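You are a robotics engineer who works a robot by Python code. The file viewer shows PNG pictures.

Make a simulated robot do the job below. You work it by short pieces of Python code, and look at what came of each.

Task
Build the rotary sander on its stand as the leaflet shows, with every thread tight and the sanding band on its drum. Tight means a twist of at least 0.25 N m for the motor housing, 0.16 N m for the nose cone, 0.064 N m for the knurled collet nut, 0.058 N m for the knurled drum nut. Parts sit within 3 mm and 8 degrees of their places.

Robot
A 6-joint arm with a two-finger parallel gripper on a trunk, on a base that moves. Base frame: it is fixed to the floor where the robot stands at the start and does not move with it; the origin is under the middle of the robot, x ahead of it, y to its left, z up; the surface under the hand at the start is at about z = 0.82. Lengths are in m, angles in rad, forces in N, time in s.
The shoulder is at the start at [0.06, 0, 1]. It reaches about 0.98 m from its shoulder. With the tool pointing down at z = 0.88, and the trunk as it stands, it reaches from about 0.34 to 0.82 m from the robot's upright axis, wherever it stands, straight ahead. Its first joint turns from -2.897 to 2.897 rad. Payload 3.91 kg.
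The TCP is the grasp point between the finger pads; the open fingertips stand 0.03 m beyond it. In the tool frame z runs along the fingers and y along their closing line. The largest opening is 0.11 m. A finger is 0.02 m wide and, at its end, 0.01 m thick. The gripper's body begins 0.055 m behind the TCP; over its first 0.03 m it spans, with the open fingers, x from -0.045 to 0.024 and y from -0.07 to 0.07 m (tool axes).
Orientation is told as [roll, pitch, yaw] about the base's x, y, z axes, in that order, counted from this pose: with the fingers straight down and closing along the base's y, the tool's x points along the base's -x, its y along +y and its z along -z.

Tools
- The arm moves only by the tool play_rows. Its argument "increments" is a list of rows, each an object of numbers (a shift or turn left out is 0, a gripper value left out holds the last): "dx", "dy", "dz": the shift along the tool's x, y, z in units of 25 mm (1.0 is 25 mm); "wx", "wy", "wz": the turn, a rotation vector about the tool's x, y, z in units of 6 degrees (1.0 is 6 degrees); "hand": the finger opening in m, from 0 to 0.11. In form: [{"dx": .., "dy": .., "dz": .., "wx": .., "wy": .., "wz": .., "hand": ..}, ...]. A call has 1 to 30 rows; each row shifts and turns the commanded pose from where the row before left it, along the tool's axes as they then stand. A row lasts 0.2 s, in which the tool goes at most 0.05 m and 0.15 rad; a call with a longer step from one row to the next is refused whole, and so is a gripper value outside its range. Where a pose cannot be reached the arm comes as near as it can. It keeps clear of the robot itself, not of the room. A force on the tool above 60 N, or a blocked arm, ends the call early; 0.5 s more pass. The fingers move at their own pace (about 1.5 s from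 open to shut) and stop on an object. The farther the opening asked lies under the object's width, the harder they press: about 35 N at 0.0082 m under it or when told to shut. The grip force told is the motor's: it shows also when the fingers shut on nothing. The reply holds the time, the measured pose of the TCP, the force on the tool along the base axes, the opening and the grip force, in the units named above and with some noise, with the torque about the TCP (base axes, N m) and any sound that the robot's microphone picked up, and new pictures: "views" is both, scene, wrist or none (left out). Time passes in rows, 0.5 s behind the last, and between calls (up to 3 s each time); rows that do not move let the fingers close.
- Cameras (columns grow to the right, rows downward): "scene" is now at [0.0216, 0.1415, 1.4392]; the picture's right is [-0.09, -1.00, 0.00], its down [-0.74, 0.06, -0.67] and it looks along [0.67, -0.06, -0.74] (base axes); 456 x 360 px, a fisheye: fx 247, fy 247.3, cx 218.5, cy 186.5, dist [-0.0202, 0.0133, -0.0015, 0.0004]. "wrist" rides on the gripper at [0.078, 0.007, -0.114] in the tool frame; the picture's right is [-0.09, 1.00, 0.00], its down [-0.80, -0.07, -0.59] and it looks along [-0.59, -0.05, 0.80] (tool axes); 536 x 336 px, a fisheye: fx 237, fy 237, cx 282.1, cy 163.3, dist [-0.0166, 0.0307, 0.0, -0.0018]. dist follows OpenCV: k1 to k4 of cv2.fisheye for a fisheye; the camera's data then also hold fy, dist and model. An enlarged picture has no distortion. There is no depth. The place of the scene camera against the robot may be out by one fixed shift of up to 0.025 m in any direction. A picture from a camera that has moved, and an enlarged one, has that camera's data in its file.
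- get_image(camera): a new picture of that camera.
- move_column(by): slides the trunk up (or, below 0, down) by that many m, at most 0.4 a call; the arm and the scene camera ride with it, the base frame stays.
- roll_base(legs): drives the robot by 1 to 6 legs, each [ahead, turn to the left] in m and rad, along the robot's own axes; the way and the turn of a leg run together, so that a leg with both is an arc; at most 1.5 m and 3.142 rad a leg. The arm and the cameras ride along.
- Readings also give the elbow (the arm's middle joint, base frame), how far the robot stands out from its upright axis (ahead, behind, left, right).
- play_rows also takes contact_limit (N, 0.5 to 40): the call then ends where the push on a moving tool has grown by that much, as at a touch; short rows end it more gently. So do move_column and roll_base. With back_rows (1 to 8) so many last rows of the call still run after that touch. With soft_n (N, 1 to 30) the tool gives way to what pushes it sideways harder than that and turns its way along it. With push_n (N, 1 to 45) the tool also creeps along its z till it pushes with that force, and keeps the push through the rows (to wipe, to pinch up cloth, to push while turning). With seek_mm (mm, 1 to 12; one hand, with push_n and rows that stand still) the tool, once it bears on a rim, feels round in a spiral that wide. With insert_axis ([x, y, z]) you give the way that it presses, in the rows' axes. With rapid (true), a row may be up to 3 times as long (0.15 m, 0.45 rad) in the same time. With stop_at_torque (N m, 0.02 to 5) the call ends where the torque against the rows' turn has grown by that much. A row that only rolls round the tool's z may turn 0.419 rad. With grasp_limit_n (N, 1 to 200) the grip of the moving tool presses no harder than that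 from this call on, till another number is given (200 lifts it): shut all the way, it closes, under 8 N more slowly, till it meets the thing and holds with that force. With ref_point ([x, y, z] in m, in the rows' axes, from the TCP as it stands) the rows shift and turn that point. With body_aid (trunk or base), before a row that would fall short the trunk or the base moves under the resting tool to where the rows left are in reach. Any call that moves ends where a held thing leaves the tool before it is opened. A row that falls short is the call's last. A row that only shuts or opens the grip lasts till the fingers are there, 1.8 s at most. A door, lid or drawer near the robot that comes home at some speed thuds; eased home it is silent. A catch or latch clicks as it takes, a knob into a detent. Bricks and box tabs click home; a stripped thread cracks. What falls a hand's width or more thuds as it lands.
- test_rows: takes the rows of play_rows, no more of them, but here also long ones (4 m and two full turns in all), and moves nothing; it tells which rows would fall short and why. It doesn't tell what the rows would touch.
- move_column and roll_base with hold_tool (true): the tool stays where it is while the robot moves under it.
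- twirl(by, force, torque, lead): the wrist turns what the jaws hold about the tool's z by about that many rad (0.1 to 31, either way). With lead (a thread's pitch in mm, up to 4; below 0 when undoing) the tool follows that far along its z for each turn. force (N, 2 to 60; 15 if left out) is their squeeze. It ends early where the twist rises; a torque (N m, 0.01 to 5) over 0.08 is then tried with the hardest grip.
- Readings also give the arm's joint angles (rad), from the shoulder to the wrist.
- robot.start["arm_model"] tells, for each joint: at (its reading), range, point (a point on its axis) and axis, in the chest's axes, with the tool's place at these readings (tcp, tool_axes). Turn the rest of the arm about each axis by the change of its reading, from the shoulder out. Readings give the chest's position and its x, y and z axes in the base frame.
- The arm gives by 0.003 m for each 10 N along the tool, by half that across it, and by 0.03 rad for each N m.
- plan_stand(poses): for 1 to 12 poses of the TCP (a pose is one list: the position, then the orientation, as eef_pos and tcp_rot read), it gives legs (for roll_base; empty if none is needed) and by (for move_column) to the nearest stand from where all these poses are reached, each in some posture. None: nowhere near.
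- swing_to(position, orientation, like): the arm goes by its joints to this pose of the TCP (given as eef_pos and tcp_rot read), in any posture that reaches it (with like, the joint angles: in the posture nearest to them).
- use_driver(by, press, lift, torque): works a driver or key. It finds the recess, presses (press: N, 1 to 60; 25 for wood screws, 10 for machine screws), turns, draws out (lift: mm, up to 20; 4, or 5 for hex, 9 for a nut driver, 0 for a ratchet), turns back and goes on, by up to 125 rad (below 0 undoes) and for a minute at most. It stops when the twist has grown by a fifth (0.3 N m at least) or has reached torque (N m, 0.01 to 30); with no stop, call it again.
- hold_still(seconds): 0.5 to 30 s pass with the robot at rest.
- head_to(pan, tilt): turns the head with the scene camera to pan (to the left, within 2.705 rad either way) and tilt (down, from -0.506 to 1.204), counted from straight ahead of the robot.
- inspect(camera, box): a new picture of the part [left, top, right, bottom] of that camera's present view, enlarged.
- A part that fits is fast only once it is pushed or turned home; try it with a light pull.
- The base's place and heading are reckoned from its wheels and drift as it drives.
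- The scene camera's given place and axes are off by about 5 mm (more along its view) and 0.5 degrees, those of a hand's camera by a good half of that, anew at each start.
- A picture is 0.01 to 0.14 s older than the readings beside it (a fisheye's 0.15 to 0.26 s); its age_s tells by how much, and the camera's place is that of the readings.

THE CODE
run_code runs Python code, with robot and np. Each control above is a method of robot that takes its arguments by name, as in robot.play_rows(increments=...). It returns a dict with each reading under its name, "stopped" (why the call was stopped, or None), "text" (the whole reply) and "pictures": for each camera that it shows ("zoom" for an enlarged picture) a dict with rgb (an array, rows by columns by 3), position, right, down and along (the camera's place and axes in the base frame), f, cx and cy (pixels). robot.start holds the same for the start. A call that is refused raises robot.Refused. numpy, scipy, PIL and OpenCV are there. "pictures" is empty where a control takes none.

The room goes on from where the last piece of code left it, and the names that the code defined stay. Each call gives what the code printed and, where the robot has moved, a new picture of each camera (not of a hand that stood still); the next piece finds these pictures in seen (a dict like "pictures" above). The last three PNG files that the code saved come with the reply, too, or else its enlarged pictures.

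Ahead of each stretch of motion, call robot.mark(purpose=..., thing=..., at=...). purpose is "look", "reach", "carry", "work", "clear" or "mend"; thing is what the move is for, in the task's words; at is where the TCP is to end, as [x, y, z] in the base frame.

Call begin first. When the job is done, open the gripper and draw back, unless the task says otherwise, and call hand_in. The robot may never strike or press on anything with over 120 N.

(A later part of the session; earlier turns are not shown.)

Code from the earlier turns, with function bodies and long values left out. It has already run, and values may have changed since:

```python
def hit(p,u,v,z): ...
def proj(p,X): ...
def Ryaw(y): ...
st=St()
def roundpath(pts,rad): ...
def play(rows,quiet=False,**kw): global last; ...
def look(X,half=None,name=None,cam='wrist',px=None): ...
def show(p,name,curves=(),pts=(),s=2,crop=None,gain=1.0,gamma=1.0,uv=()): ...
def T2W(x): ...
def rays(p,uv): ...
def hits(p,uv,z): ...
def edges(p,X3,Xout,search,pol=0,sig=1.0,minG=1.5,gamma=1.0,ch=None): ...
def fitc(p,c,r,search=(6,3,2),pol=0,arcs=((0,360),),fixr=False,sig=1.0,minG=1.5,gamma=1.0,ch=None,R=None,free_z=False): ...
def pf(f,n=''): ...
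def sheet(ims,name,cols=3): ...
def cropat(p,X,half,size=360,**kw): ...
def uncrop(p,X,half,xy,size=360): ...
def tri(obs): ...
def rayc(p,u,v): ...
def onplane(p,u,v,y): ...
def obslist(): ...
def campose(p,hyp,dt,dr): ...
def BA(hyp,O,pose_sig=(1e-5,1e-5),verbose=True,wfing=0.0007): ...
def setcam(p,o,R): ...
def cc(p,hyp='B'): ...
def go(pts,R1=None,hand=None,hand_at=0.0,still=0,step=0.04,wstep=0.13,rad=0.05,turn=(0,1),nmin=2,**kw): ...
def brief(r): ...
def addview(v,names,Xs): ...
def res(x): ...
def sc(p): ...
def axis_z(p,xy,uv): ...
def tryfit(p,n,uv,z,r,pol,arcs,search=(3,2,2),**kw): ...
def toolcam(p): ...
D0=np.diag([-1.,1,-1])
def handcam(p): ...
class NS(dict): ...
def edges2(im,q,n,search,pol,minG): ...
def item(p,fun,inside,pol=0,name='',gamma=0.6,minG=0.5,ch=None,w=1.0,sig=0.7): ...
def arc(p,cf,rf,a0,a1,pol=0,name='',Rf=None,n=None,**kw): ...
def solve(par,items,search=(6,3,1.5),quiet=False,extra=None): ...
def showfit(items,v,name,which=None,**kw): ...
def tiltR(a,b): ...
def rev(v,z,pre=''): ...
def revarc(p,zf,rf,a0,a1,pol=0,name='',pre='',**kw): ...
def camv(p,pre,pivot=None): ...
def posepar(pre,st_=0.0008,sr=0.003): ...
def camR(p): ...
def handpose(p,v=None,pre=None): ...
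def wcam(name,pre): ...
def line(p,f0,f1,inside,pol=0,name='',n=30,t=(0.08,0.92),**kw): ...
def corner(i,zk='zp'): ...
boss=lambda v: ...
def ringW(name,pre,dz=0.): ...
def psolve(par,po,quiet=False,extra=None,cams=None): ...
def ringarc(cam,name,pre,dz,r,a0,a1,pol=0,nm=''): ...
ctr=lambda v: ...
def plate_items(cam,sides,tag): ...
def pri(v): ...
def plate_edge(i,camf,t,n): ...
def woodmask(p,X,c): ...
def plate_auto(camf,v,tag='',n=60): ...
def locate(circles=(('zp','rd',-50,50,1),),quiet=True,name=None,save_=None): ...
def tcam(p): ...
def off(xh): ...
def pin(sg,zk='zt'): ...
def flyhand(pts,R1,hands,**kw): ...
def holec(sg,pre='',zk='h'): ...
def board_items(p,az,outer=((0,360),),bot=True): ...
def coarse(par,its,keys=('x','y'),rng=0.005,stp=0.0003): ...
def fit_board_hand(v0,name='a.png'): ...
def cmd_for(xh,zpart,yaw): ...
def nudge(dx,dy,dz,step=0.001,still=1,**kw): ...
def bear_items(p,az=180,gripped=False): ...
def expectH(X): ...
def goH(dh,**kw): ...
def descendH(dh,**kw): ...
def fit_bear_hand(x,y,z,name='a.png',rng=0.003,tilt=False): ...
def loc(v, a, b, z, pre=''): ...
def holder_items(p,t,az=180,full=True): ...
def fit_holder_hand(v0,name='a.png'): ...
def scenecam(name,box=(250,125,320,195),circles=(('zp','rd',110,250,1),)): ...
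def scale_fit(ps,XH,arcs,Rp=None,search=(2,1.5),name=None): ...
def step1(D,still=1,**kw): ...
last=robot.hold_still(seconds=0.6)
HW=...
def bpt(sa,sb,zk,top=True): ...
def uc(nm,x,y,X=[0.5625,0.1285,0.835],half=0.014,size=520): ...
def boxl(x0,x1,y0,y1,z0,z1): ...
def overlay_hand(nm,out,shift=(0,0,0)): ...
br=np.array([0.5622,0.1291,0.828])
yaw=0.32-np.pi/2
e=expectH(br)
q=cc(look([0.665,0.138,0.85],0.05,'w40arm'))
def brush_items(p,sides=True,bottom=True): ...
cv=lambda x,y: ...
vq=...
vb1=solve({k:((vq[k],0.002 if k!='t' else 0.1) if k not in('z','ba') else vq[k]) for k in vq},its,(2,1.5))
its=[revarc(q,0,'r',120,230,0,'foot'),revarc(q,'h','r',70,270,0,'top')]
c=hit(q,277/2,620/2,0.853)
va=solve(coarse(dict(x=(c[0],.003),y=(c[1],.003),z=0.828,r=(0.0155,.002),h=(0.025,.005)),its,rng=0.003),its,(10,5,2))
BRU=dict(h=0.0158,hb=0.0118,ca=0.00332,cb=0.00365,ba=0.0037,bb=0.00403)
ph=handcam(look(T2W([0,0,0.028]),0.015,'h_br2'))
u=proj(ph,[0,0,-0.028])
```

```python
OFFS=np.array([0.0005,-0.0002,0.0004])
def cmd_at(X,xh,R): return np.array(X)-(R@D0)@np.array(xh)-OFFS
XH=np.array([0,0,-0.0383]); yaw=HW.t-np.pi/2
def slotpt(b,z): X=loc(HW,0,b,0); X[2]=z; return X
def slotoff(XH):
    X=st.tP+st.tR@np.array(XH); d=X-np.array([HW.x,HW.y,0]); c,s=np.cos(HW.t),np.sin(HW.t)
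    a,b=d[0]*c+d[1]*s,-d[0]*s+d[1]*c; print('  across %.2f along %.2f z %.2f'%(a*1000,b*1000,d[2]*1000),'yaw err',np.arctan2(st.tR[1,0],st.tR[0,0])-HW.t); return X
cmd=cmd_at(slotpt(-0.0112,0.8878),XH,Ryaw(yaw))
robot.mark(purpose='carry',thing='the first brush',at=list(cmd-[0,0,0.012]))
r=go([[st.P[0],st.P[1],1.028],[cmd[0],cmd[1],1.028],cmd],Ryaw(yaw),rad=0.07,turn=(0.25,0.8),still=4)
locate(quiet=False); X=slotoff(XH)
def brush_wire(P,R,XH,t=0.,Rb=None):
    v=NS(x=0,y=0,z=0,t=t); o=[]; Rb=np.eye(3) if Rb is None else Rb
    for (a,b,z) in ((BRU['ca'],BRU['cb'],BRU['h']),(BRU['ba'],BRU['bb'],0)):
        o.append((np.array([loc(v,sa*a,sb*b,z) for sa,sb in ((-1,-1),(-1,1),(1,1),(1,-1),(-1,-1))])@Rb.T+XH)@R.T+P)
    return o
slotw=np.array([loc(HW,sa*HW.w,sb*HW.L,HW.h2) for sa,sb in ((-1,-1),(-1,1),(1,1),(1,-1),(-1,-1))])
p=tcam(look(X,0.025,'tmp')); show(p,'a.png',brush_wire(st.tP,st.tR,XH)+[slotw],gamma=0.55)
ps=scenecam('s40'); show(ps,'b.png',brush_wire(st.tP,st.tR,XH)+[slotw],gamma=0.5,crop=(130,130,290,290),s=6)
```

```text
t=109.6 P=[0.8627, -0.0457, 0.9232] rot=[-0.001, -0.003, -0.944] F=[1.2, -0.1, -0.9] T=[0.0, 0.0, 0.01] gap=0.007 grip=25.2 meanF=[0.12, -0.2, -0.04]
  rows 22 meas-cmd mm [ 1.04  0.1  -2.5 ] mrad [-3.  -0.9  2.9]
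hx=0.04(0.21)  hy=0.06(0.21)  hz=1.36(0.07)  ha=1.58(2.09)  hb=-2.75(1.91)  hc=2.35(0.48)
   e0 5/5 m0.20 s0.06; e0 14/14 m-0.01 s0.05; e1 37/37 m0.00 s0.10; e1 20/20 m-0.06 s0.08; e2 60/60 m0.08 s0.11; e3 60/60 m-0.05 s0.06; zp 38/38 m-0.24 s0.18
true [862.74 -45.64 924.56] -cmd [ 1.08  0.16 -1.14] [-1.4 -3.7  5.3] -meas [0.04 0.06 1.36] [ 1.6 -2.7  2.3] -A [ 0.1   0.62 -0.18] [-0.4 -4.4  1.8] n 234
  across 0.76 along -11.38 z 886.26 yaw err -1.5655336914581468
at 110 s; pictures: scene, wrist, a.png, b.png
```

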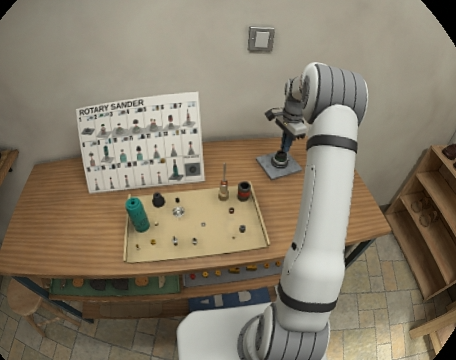

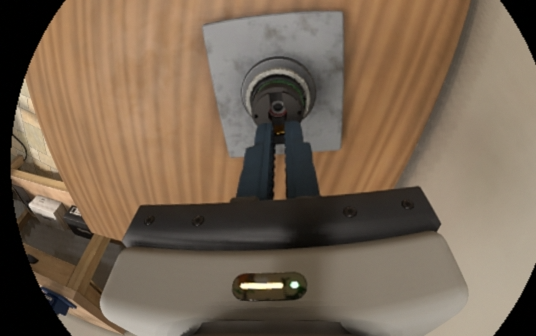

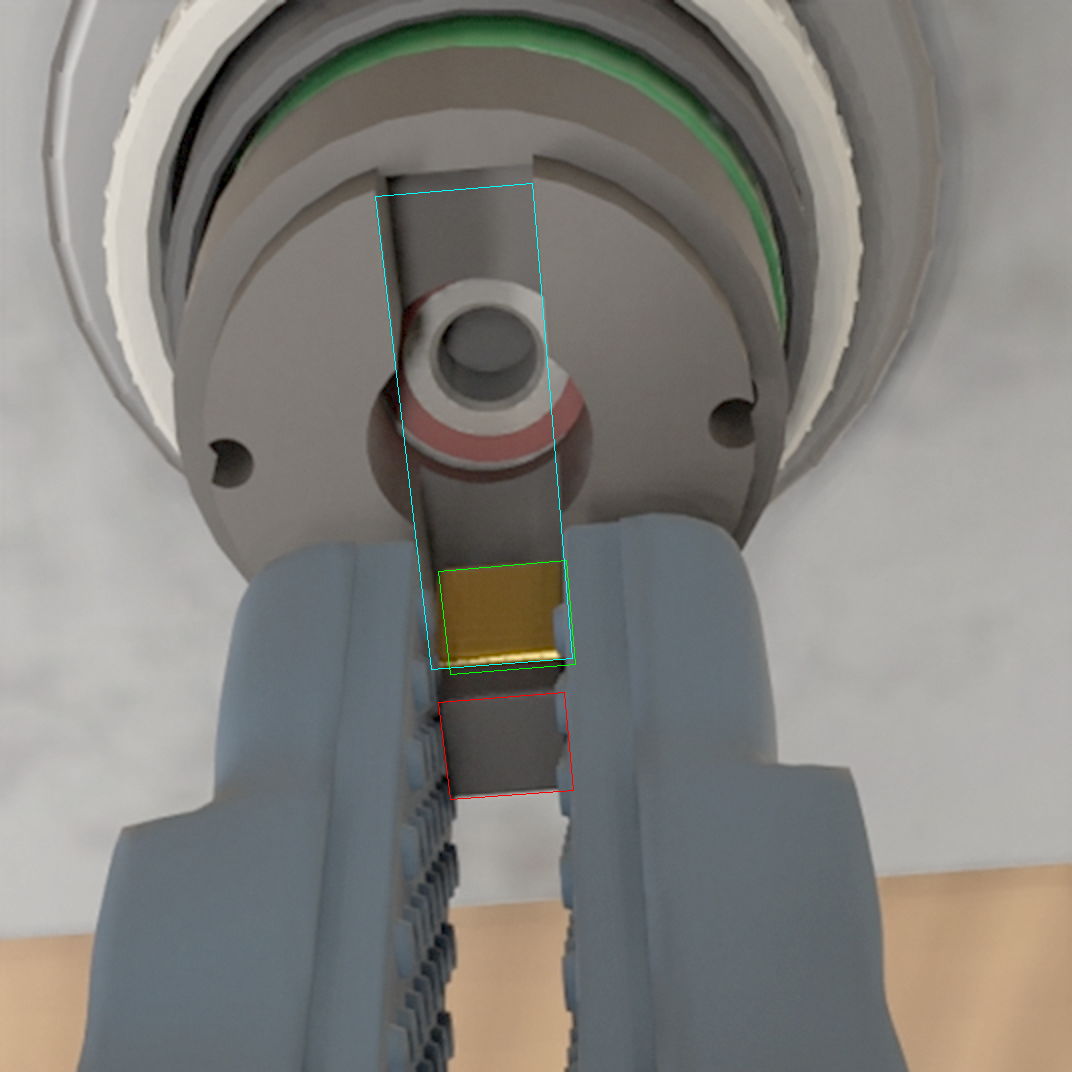

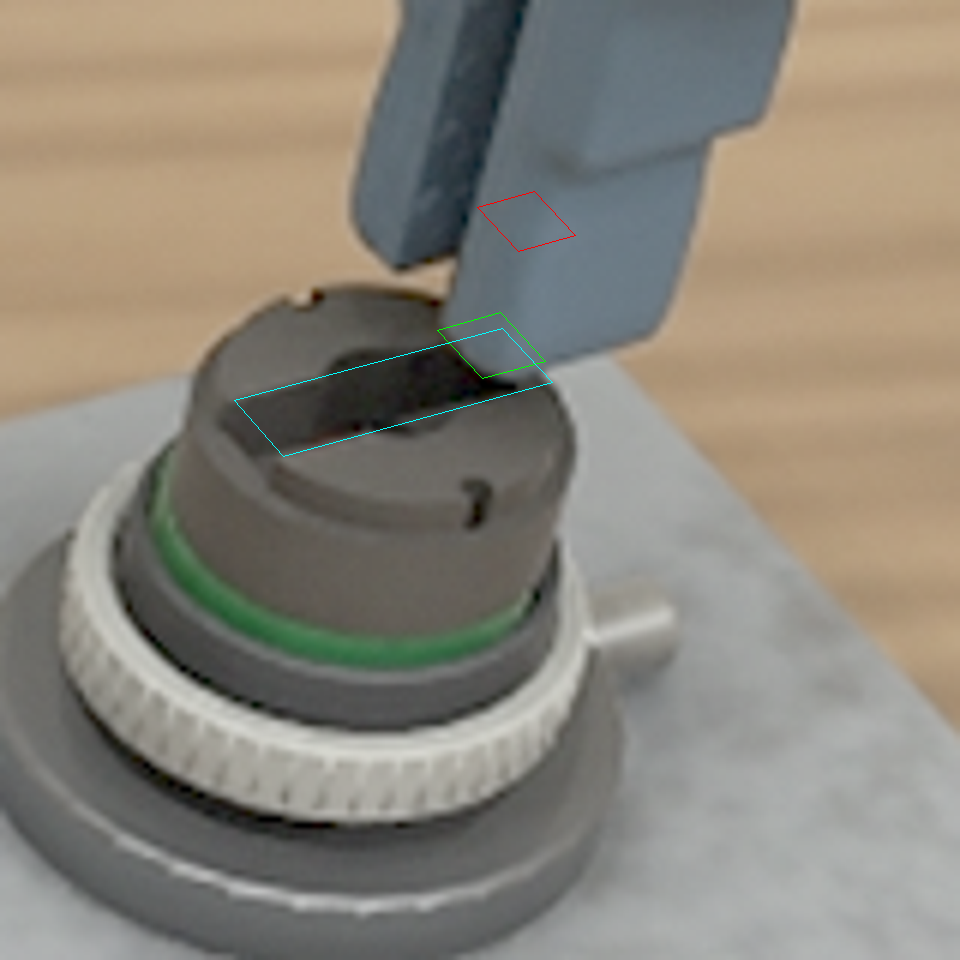

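```python
def ab(a,b): c,s=np.cos(HW.t),np.sin(HW.t); return np.array([a*c-b*s,a*s+b*c,0])
D=ab(-0.00065,0.0003); P1=st.P+D
r=go([P1+[0,0,-0.0004],P1+[0,0,-0.0036]],step=0.0012,rad=0.0003,still=4)
locate(); X=slotoff(XH)
```

```text
t=111.7 P=[0.8609, -0.0446, 0.9223] rot=[-0.001, -0.003, -0.944] F=[0.4, 0.6, 0.5] T=[-0.01, 0.03, -0.03] gap=0.007 grip=25.6 meanF=[-0.18, -0.29, 0.9]
  rows 10 meas-cmd mm [-0.06  1.33  0.2 ] mrad [-3.  -0.9  2.9]
true [860.88 -46.14 922.83] -cmd [-0.08 -0.21  0.73] [-1.2 -3.6  5.2] -meas [-0.02 -1.54  0.53] [ 1.8 -2.7  2.3] -A [-1.4   0.23  1.46] [ 0.4 -4.4  2.4] n 234
  across -1.04 along -10.69 z 884.53 yaw err -1.5655808794813004
at 112 s; pictures: scene, wrist, 356_zoom.png
```

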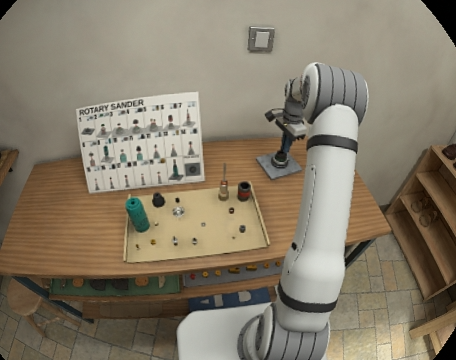

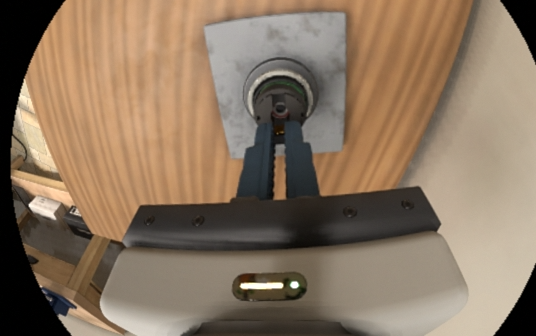

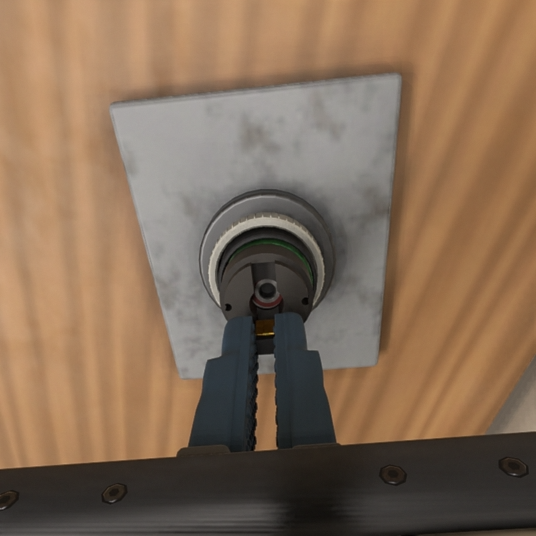

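```python
r=go([st.P+ab(0.0008,-0.0002)+[0,0,-0.0006]],step=0.0003,still=4)
locate(); X=slotoff(XH)
```

```text
t=113.8 P=[0.8613, -0.0457, 0.9226] rot=[-0.001, -0.003, -0.944] F=[-0.1, 1.0, 2.4] T=[-0.01, 0.02, 0.0] gap=0.007 grip=25.5 meanF=[-0.1, 0.65, 2.52]
  rows 10 meas-cmd mm [-0.42 -0.07  1.1 ] mrad [-3.  -0.9  2.9]
true [861.94 -46.6  922.76] -cmd [ 0.21 -0.97  1.26] [-0.9 -3.3  5.3] -meas [ 0.64 -0.9   0.16] [ 2.1 -2.4  2.4] -A [-0.91 -0.24  1.32] [ 0.5 -2.3  3.1] n 233
  across -0.45 along -11.66 z 884.46 yaw err -1.5655043976416425
at 114 s; pictures: scene, wrist, 360_zoom.png
```

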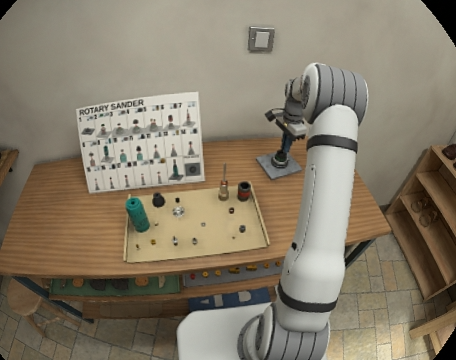

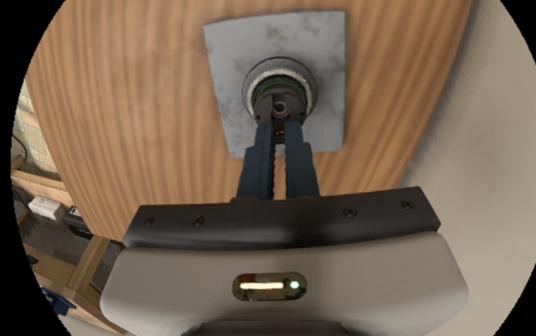

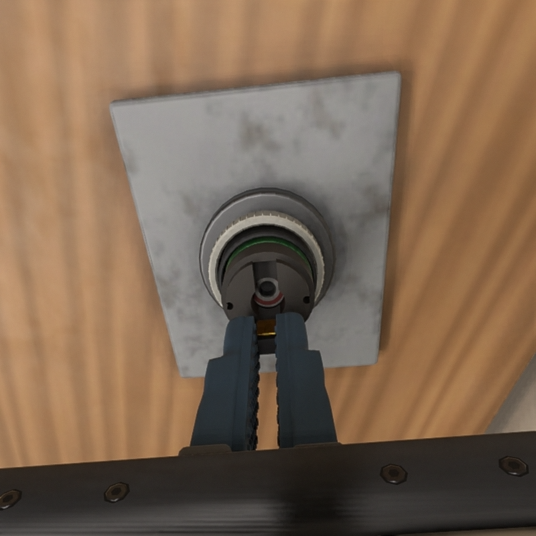

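```python
p=tcam(look(X,0.015,'tmp')); u=proj(p,X)
show(p,'a.png',crop=(u[0]-110,u[1]-130,u[0]+110,u[1]+110),s=4.5,gamma=0.5)
show(p,'b.png',brush_wire(st.tP,st.tR,XH)+[slotw],crop=(u[0]-110,u[1]-130,u[0]+110,u[1]+110),s=4.5,gamma=0.5)
```

```text
at 114 s; pictures: a.png, b.png
```

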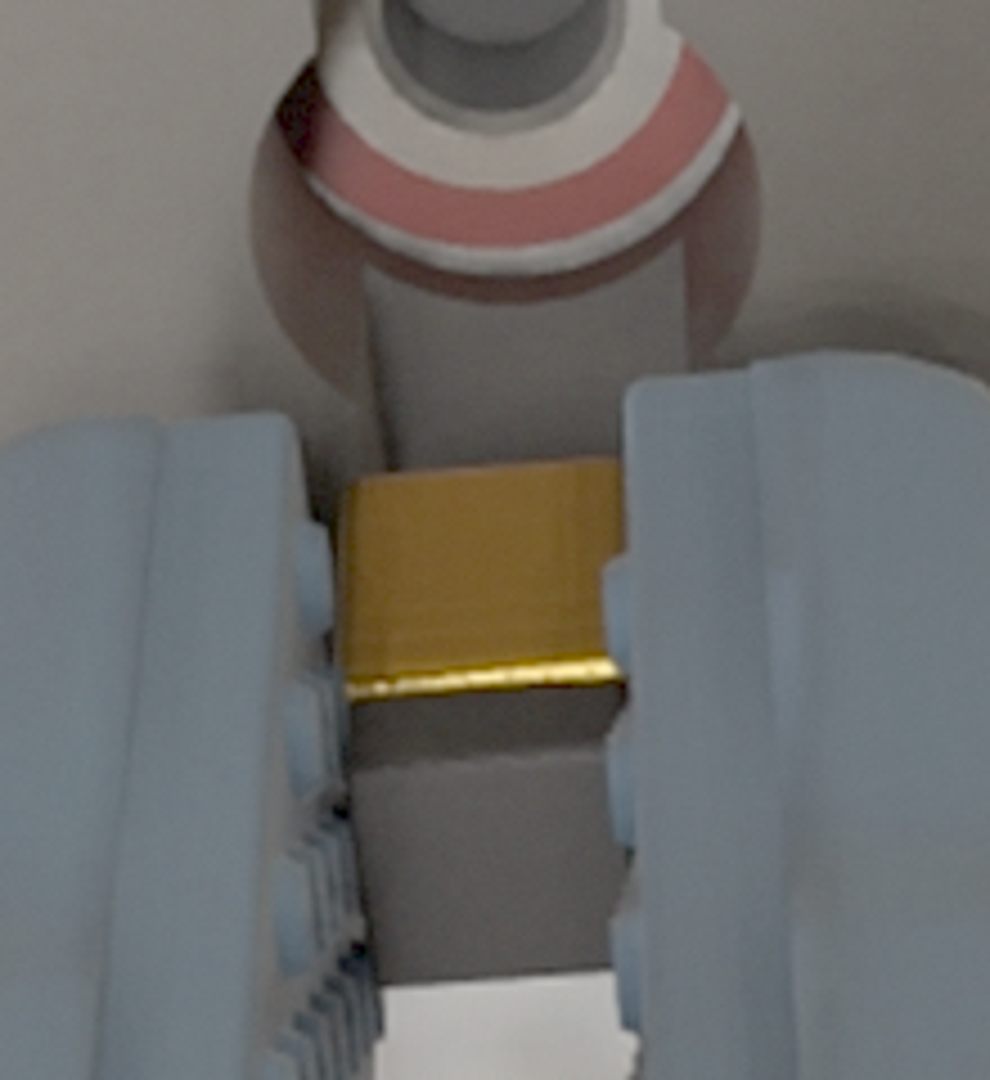

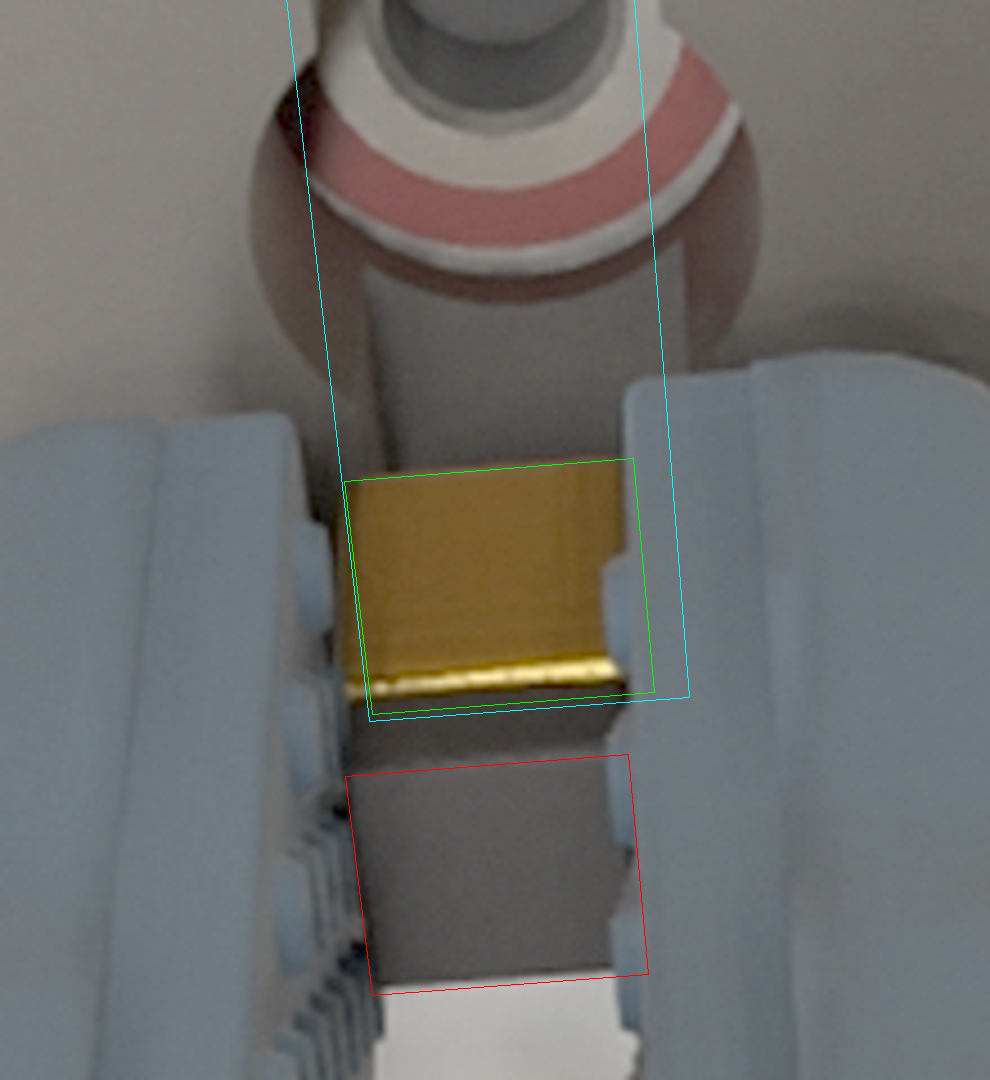

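```python
r=go([st.P+ab(0.0006,0.0003)],step=0.0003,still=4)
locate(); X=slotoff(XH)
```

```text
t=115.5 P=[0.8613, -0.0457, 0.9226] rot=[-0.001, -0.003, -0.944] F=[-0.6, 0.4, 2.3] T=[0.02, 0.0, -0.02] gap=0.007 grip=25.1 meanF=[-0.22, -0.19, 2.73]
  rows 8 meas-cmd mm [-0.74 -0.66  1.1 ] mrad [-3.  -0.9  2.9]
true [861.98 -46.63 922.78] -cmd [-0.05 -1.59  1.28] [-1.4 -3.9  5.2] -meas [ 0.68 -0.93  0.18] [ 1.6 -3.   2.3] -A [-0.88 -0.27  1.39] [ 0.8 -2.7  3.1] n 237
  across -0.42 along -11.74 z 884.48 yaw err -1.5655620868507905
at 116 s; pictures: scene, wrist, 366_zoom.png
```

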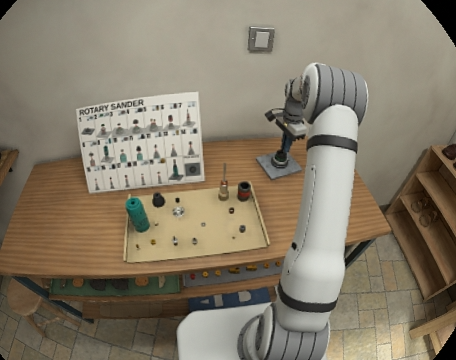

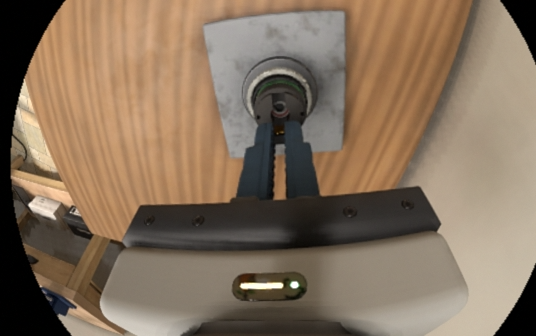

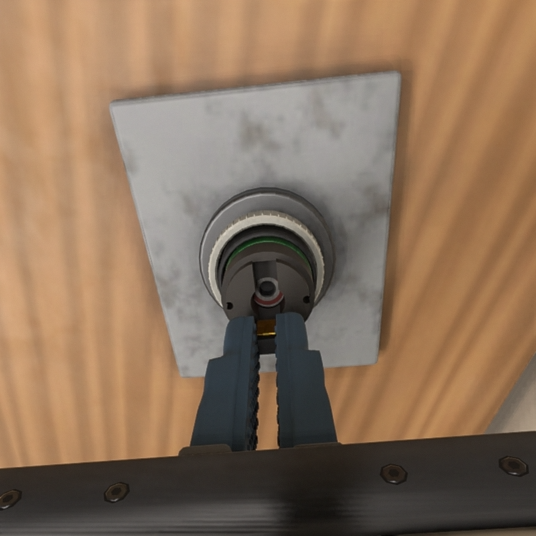

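```python
r=go([st.P+ab(0.0005,0.0003)+[0,0,0.0009]],step=0.0005,still=4)
locate(); X=slotoff(XH)
```

```text
t=117.2 P=[0.8631, -0.0465, 0.9234] rot=[-0.001, -0.003, -0.944] F=[0.5, 0.0, 0.7] T=[-0.04, 0.0, -0.01] gap=0.007 grip=25.2 meanF=[0.06, -0.15, -0.24]
  rows 8 meas-cmd mm [ 0.83 -2.    1.  ] mrad [-3.  -0.9  2.9]
true [863.15 -46.24 923.43] -cmd [ 0.88 -1.74  1.03] [-1.5 -3.5  5.1] -meas [0.05 0.26 0.03] [ 1.5 -2.6  2.2] -A [ 0.51 -0.28  0.4 ] [ 0.3 -3.5  1.6] n 234
  across 0.73 along -12.10 z 885.13 yaw err -1.565660963242963
at 117 s; pictures: scene, wrist, 370_zoom.png
```

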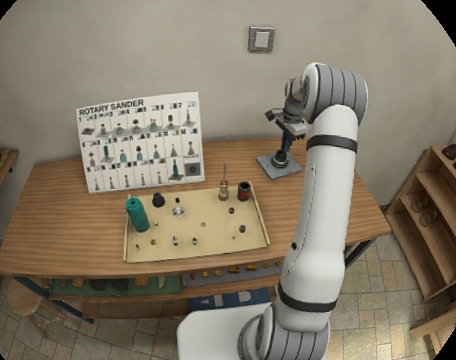

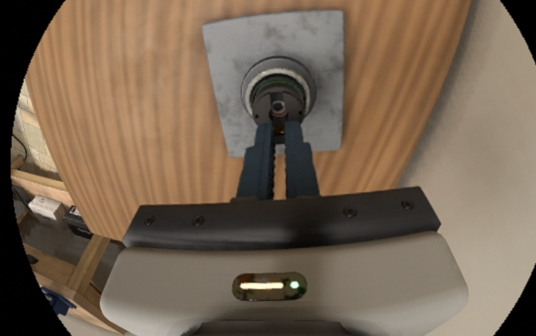

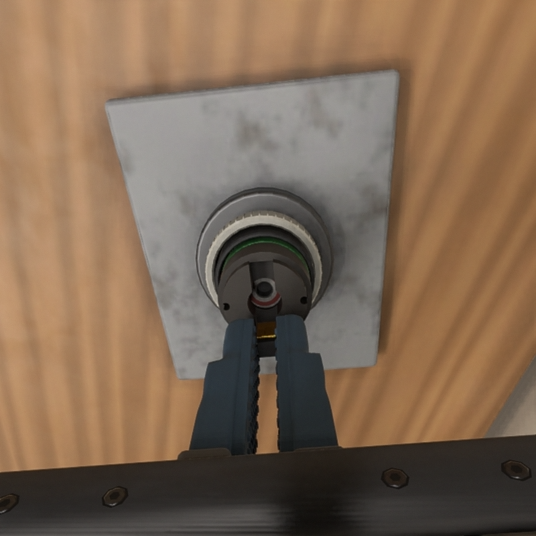

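```python
r=step1(ab(-0.0005,0.0005),still=4)
locate(); X=slotoff(XH)
```

```text
t=118.3 P=[0.8621, -0.0462, 0.9235] rot=[-0.001, -0.003, -0.944] F=[0.7, 0.5, -1.0] T=[0.0, -0.03, 0.01] gap=0.007 grip=25.7 meanF=[0.18, -0.18, 0.06]
  rows 5 meas-cmd mm [ 0.53 -1.81  1.1 ] mrad [-3.  -0.9  2.9]
true [862.36 -46.47 923.28] -cmd [ 0.79 -2.08  0.88] [-1.8 -3.7  5.2] -meas [ 0.26 -0.27 -0.22] [ 1.2 -2.7  2.3] -A [ 0.13 -0.27  0.46] [-1.6 -3.5  1.9] n 238
  across -0.04 along -11.83 z 884.98 yaw err -1.5655557848755897
at 118 s; pictures: scene, wrist, 374_zoom.png
```

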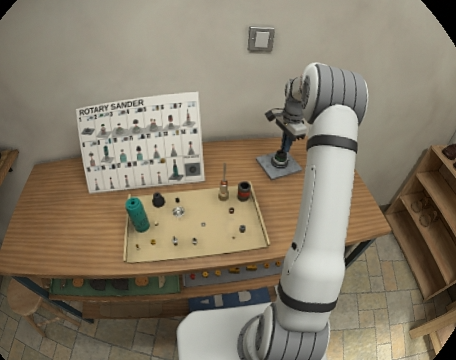

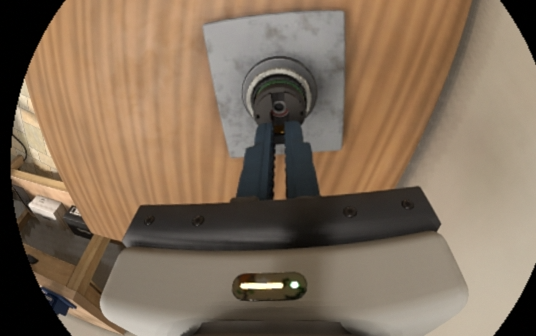

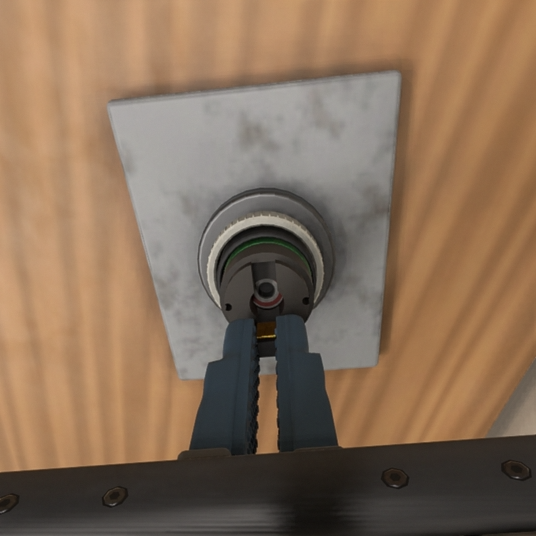

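```python
def column(by,**kw):
    global last
    r=robot.move_column(by=by,**kw); last=r; print(brief(r), r['chest position'])
    if not r['stopped']: st.P=st.P+[0,0,by]
    return r
def settle(s=0.6):
    global last
    last=robot.hold_still(seconds=s); print(brief(last))
r=column(-0.0025); settle()
locate(); X=slotoff(XH)
```

```text
t=118.8 P=[0.8618, -0.0463, 0.923] rot=[-0.001, -0.003, -0.944] F=[-1.5, -0.1, 3.1] T=[0.03, 0.06, 0.02] gap=0.007 grip=25.2 [0.1766, -0.0999, 1.0004]
t=119.4 P=[0.862, -0.0462, 0.923] rot=[-0.002, -0.003, -0.944] F=[0.2, -0.9, 2.6] T=[-0.01, 0.02, -0.01] gap=0.007 grip=25.4 meanF=[-0.86, -0.1, 3.65]
true [862.16 -46.54 922.74] -cmd [ 0.59 -2.15  2.84] [-2.  -3.6  5.3] -meas [ 0.16 -0.34 -0.26] [ 1.6 -3.5  2.4] -A [ 0.06 -0.23  0.42] [-1.6 -3.7  1.9] n 238
  across -0.25 along -11.78 z 884.44 yaw err -1.5655110874321392
at 119 s; pictures: scene, wrist, 379_zoom.png
```

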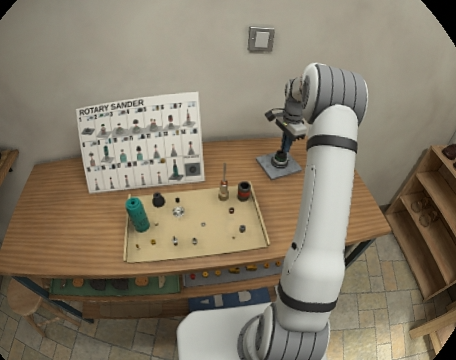

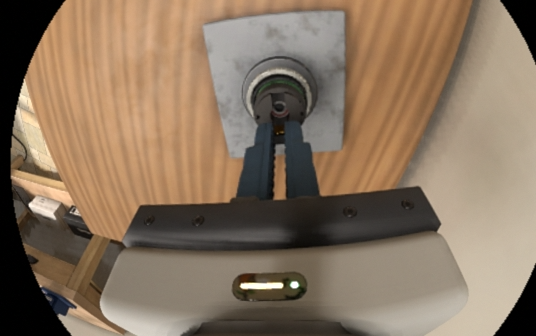

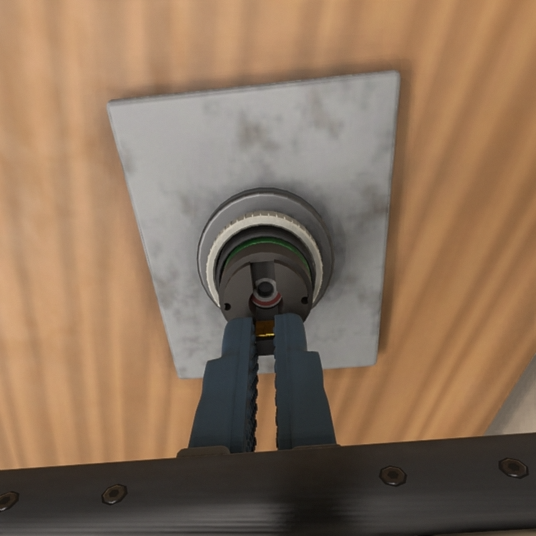

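```python
r=column(0.0025)
r=step1(ab(0.00025,0.0008),still=4)
locate(); X=slotoff(XH); print(last['trunk travel left (down, up)'])
```

```text
t=120.0 P=[0.862, -0.0462, 0.9236] rot=[-0.002, -0.003, -0.944] F=[0.4, 0.5, -0.6] T=[0.0, 0.01, 0.01] gap=0.007 grip=24.9 [0.177, -0.0998, 1.0003]
t=121.1 P=[0.8606, -0.0447, 0.9228] rot=[-0.001, -0.003, -0.944] F=[0.2, 0.1, 0.2] T=[0.0, 0.01, 0.02] gap=0.007 grip=25.2 meanF=[-0.03, -0.36, -0.48]
  rows 5 meas-cmd mm [-0.7  -1.11  0.4 ] mrad [-3.  -0.9  2.9]
true [861.27 -45.28 923.07] -cmd [-0.03 -1.69  0.67] [-1.4 -3.9  5.2] -meas [ 0.67 -0.58  0.27] [ 1.7 -2.9  2.3] -A [-1.66 -0.01  1.33] [-0.4 -1.9  1.9] n 237
  across -0.21 along -10.22 z 884.77 yaw err -1.565612792423772
[-0.425, 0.185]
at 121 s; pictures: scene, wrist, 384_zoom.png
```

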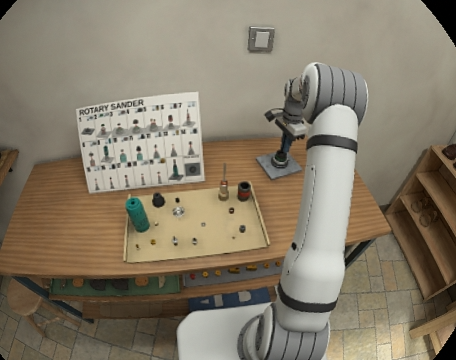

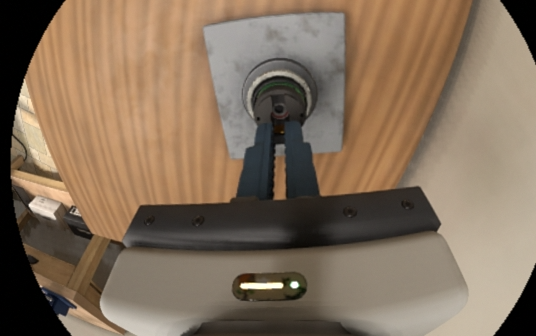

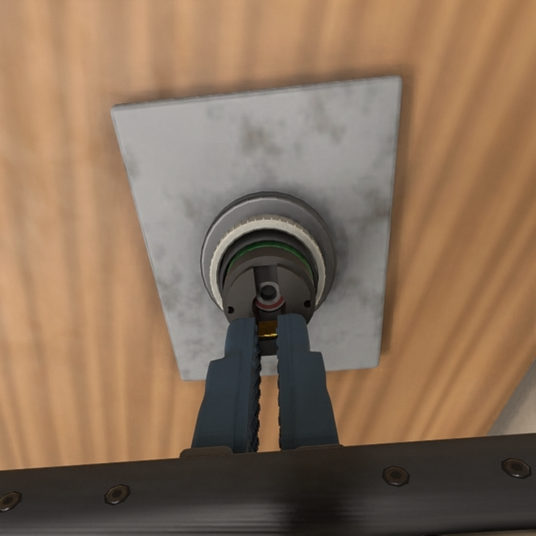

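```python
r=go([st.P+ab(0.0004,-0.0005)+[0,0,-0.0006],st.P+ab(0.0004,-0.0005)+[0,0,-0.0016]],step=0.0008,rad=0.0002,still=4)
locate(); X=slotoff(XH)
```

```text
t=122.8 P=[0.8628, -0.0442, 0.9207] rot=[-0.001, -0.003, -0.944] F=[-0.6, -0.2, 0.1] T=[0.0, 0.01, 0.02] gap=0.007 grip=25.5 meanF=[-0.09, 0.2, 0.02]
  rows 8 meas-cmd mm [ 0.88 -0.44 -0.1 ] mrad [-3.  -0.9  2.9]
true [863.22 -45.48 920.41] -cmd [ 1.3  -1.72 -0.39] [-1.6 -3.6  5.1] -meas [ 0.42 -1.28 -0.29] [ 1.4 -2.6  2.2] -A [-0.73  0.09  1.59] [ 0.5 -4.1  3.2] n 234
  across 1.24 along -11.53 z 882.11 yaw err -1.5656856896312374
at 123 s; pictures: scene, wrist, 388_zoom.png
```

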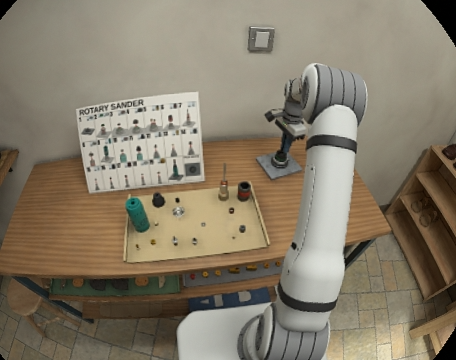

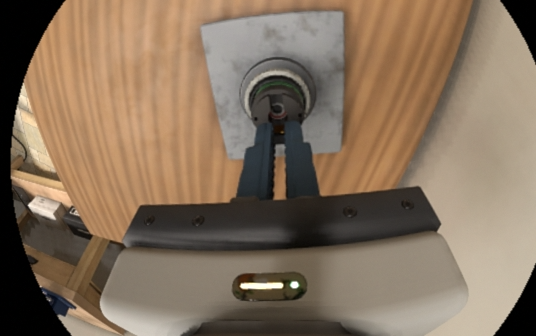

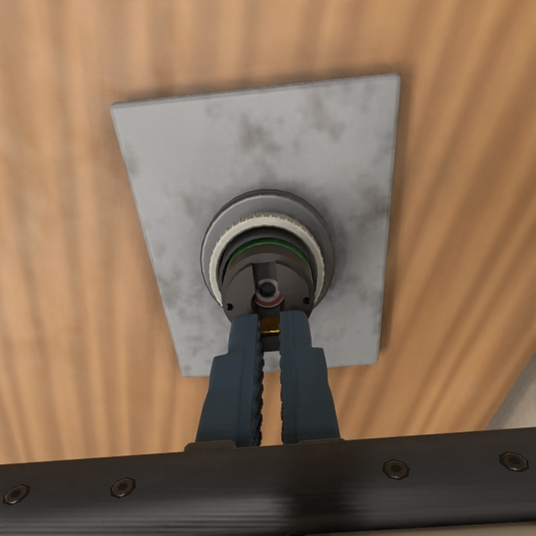

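```python
P1=st.P+ab(-0.0005,0.0006)
r=go([P1+[0,0,-0.0006],P1+[0,0,-0.0055]],step=0.0012,rad=0.0003,still=4)
locate(); X=slotoff(XH)
p=tcam(look(X,0.02,'tmp')); show(p,'a.png',brush_wire(st.tP,st.tR,XH)+[slotw],gamma=0.5)
```

```text
t=125.3 P=[0.8618, -0.0453, 0.9165] rot=[-0.001, -0.003, -0.944] F=[-0.4, -0.1, 0.0] T=[0.02, 0.02, 0.01] gap=0.007 grip=25.3 meanF=[-0.01, 0.22, -0.19]
  rows 12 meas-cmd mm [ 0.64 -1.73  1.2 ] mrad [-3.  -0.9  2.9]
true [862.07 -45.75 916.62] -cmd [ 0.91 -2.18  1.32] [-1.6 -3.8  5.2] -meas [ 0.27 -0.45  0.12] [ 1.4 -2.8  2.3] -A [-0.36 -0.64  1.96] [-2.2 -3.3  2.3] n 241
  across 0.16 along -11.08 z 878.32 yaw err -1.5656002699233236
at 125 s; pictures: scene, wrist, a.png
```

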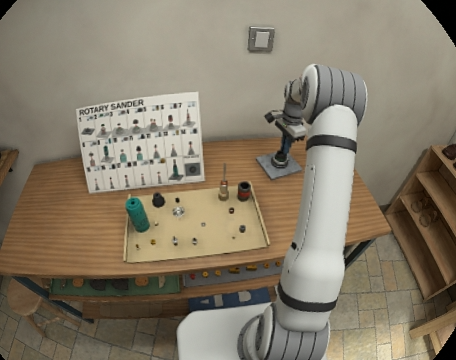

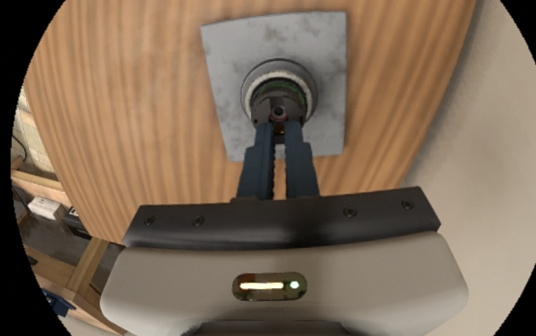

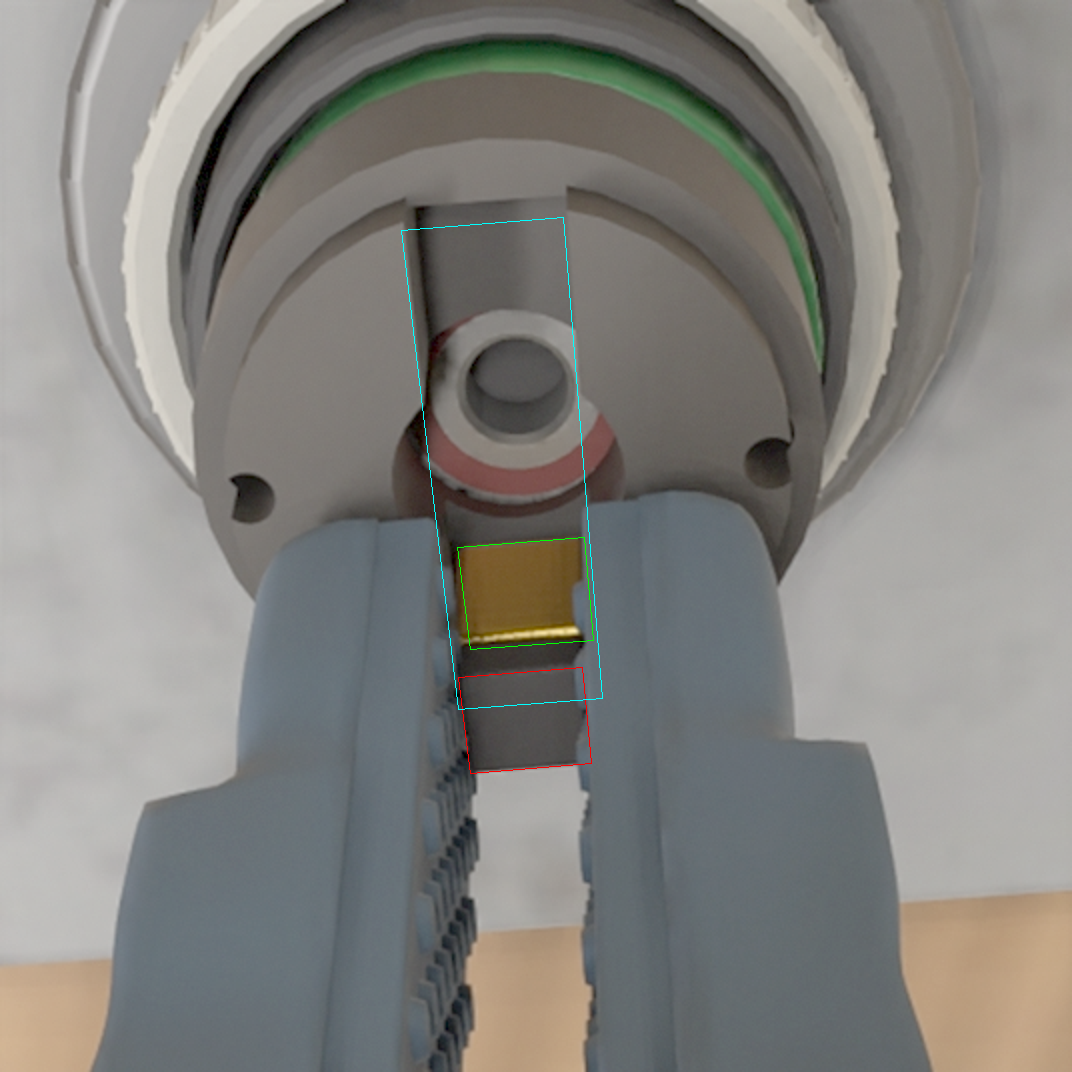

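```python
r=go([st.P+[0,0,-0.0021]],step=0.001,still=1)
robot.mark(purpose='clear',thing='the first brush',at=list(st.P))
r=play([{'hand':0.014},{'dx':0.},{'dx':0.}])
locate(); X=slotoff(XH)
p=tcam(look(X,0.02,'tmp'))
its=brush_items(p,bottom=False)[:5]
X0=slotpt(-0.0112,0.8754)
vb=solve(coarse(dict(BRU,x=(X0[0],.002),y=(X0[1],.002),z=(X0[2],.0005),t=(HW.t-np.pi/2,.1)),its,rng=0.0015),its,(3,1.5)); showfit(its,vb,'a.png',gamma=0.5); print(X0*1000)
```

```text
t=126.4 P=[0.8604, -0.0455, 0.9137] rot=[-0.001, -0.003, -0.944] F=[0.0, 0.7, 1.7] T=[0.04, -0.01, 0.02] gap=0.007 grip=25.1
  rows 5 meas-cmd mm [-0.76 -1.93  0.5 ] mrad [-3.  -0.9  2.9]
t=127.4 P=[0.8605, -0.0456, 0.9137] rot=[-0.001, -0.003, -0.944] F=[0.1, 0.4, 1.4] T=[-0.05, 0.03, -0.01] gap=0.0142 grip=0.1 meanF=[-0.12, -0.11, 0.82]
true [860.85 -45.36 914.06] -cmd [-0.32 -1.79  0.86] [ 0.2 -4.9  5. ] -meas [0.35 0.24 0.36] [ 3.3 -4.   2.1] -A [-1.01 -0.39  0.09] [ 2.1 -3.9  1.2] n 239
  across -0.53 along -10.02 z 875.76 yaw err -1.5657790302690786
x=860.99(0.09)  y=-45.00(0.15)  z=875.39(0.30)  t=-932.35(7.83)
   near 6/14 m-1.01 s0.37; far 14/14 m0.00 s0.11; l 13/14 m-0.09 s0.34; r 14/14 m-0.19 s0.43; base 14/14 m0.17 s0.14
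[862.1613 -45.9979 875.4   ]
at 127 s; pictures: scene, wrist, a.png
```

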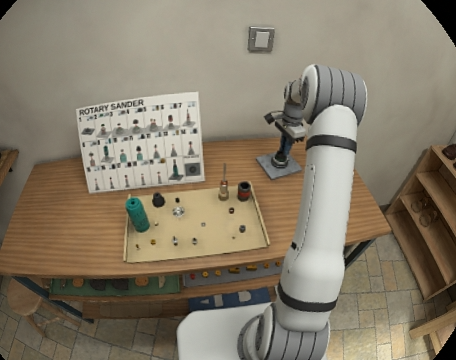

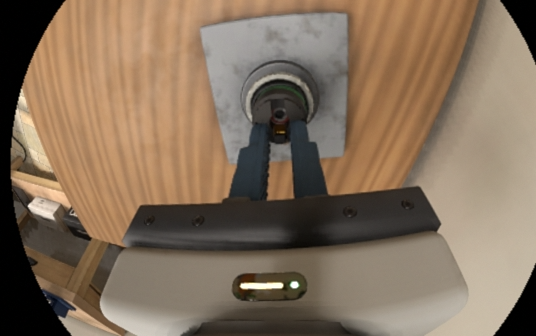

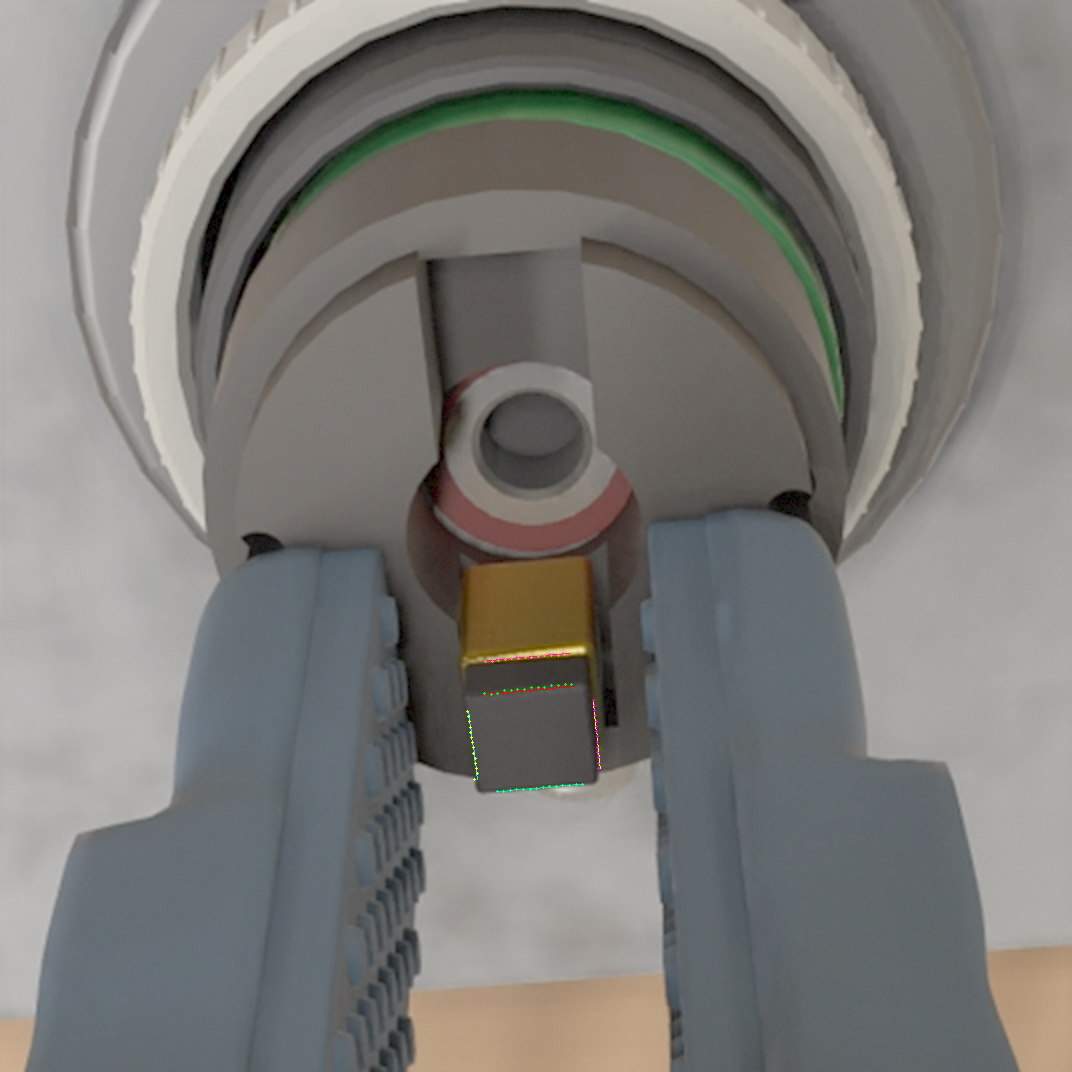

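```python
robot.mark(purpose='mend',thing='the first brush',at=list(st.P+ab(0.0005,-0.002)))
r=play([{'hand':0.005}])
r=go([st.P+ab(0.0006,-0.002)+[0,0,0.0007]],step=0.0008,still=3)
locate(); X=slotoff(XH)
```

```text
t=128.4 P=[0.8608, -0.0454, 0.9136] rot=[-0.001, -0.003, -0.944] F=[-0.7, -0.7, 0.8] T=[-0.01, 0.02, 0.0] gap=0.0073 grip=26.1 meanF=[-0.1, -0.52, 0.66]
t=130.1 P=[0.8627, -0.0466, 0.9139] rot=[-0.001, -0.003, -0.944] F=[-0.9, 0.0, 1.0] T=[-0.01, -0.02, 0.02] gap=0.0073 grip=26.3 meanF=[-0.64, 0.13, 0.66]
  rows 8 meas-cmd mm [-0.12 -1.76  0.  ] mrad [-3.  -0.9  2.9]
true [862.45 -47.26 914.07] -cmd [-0.37 -2.42  0.17] [-0.8 -3.8  5.1] -meas [-0.25 -0.66  0.17] [ 2.3 -2.9  2.2] -A [-0.3  -0.18  0.07] [-1.  -3.7  2.9] n 239
  across -0.40 along -12.50 z 875.77 yaw err -1.5656728618067737
at 130 s; pictures: scene, wrist, 406_zoom.png
```

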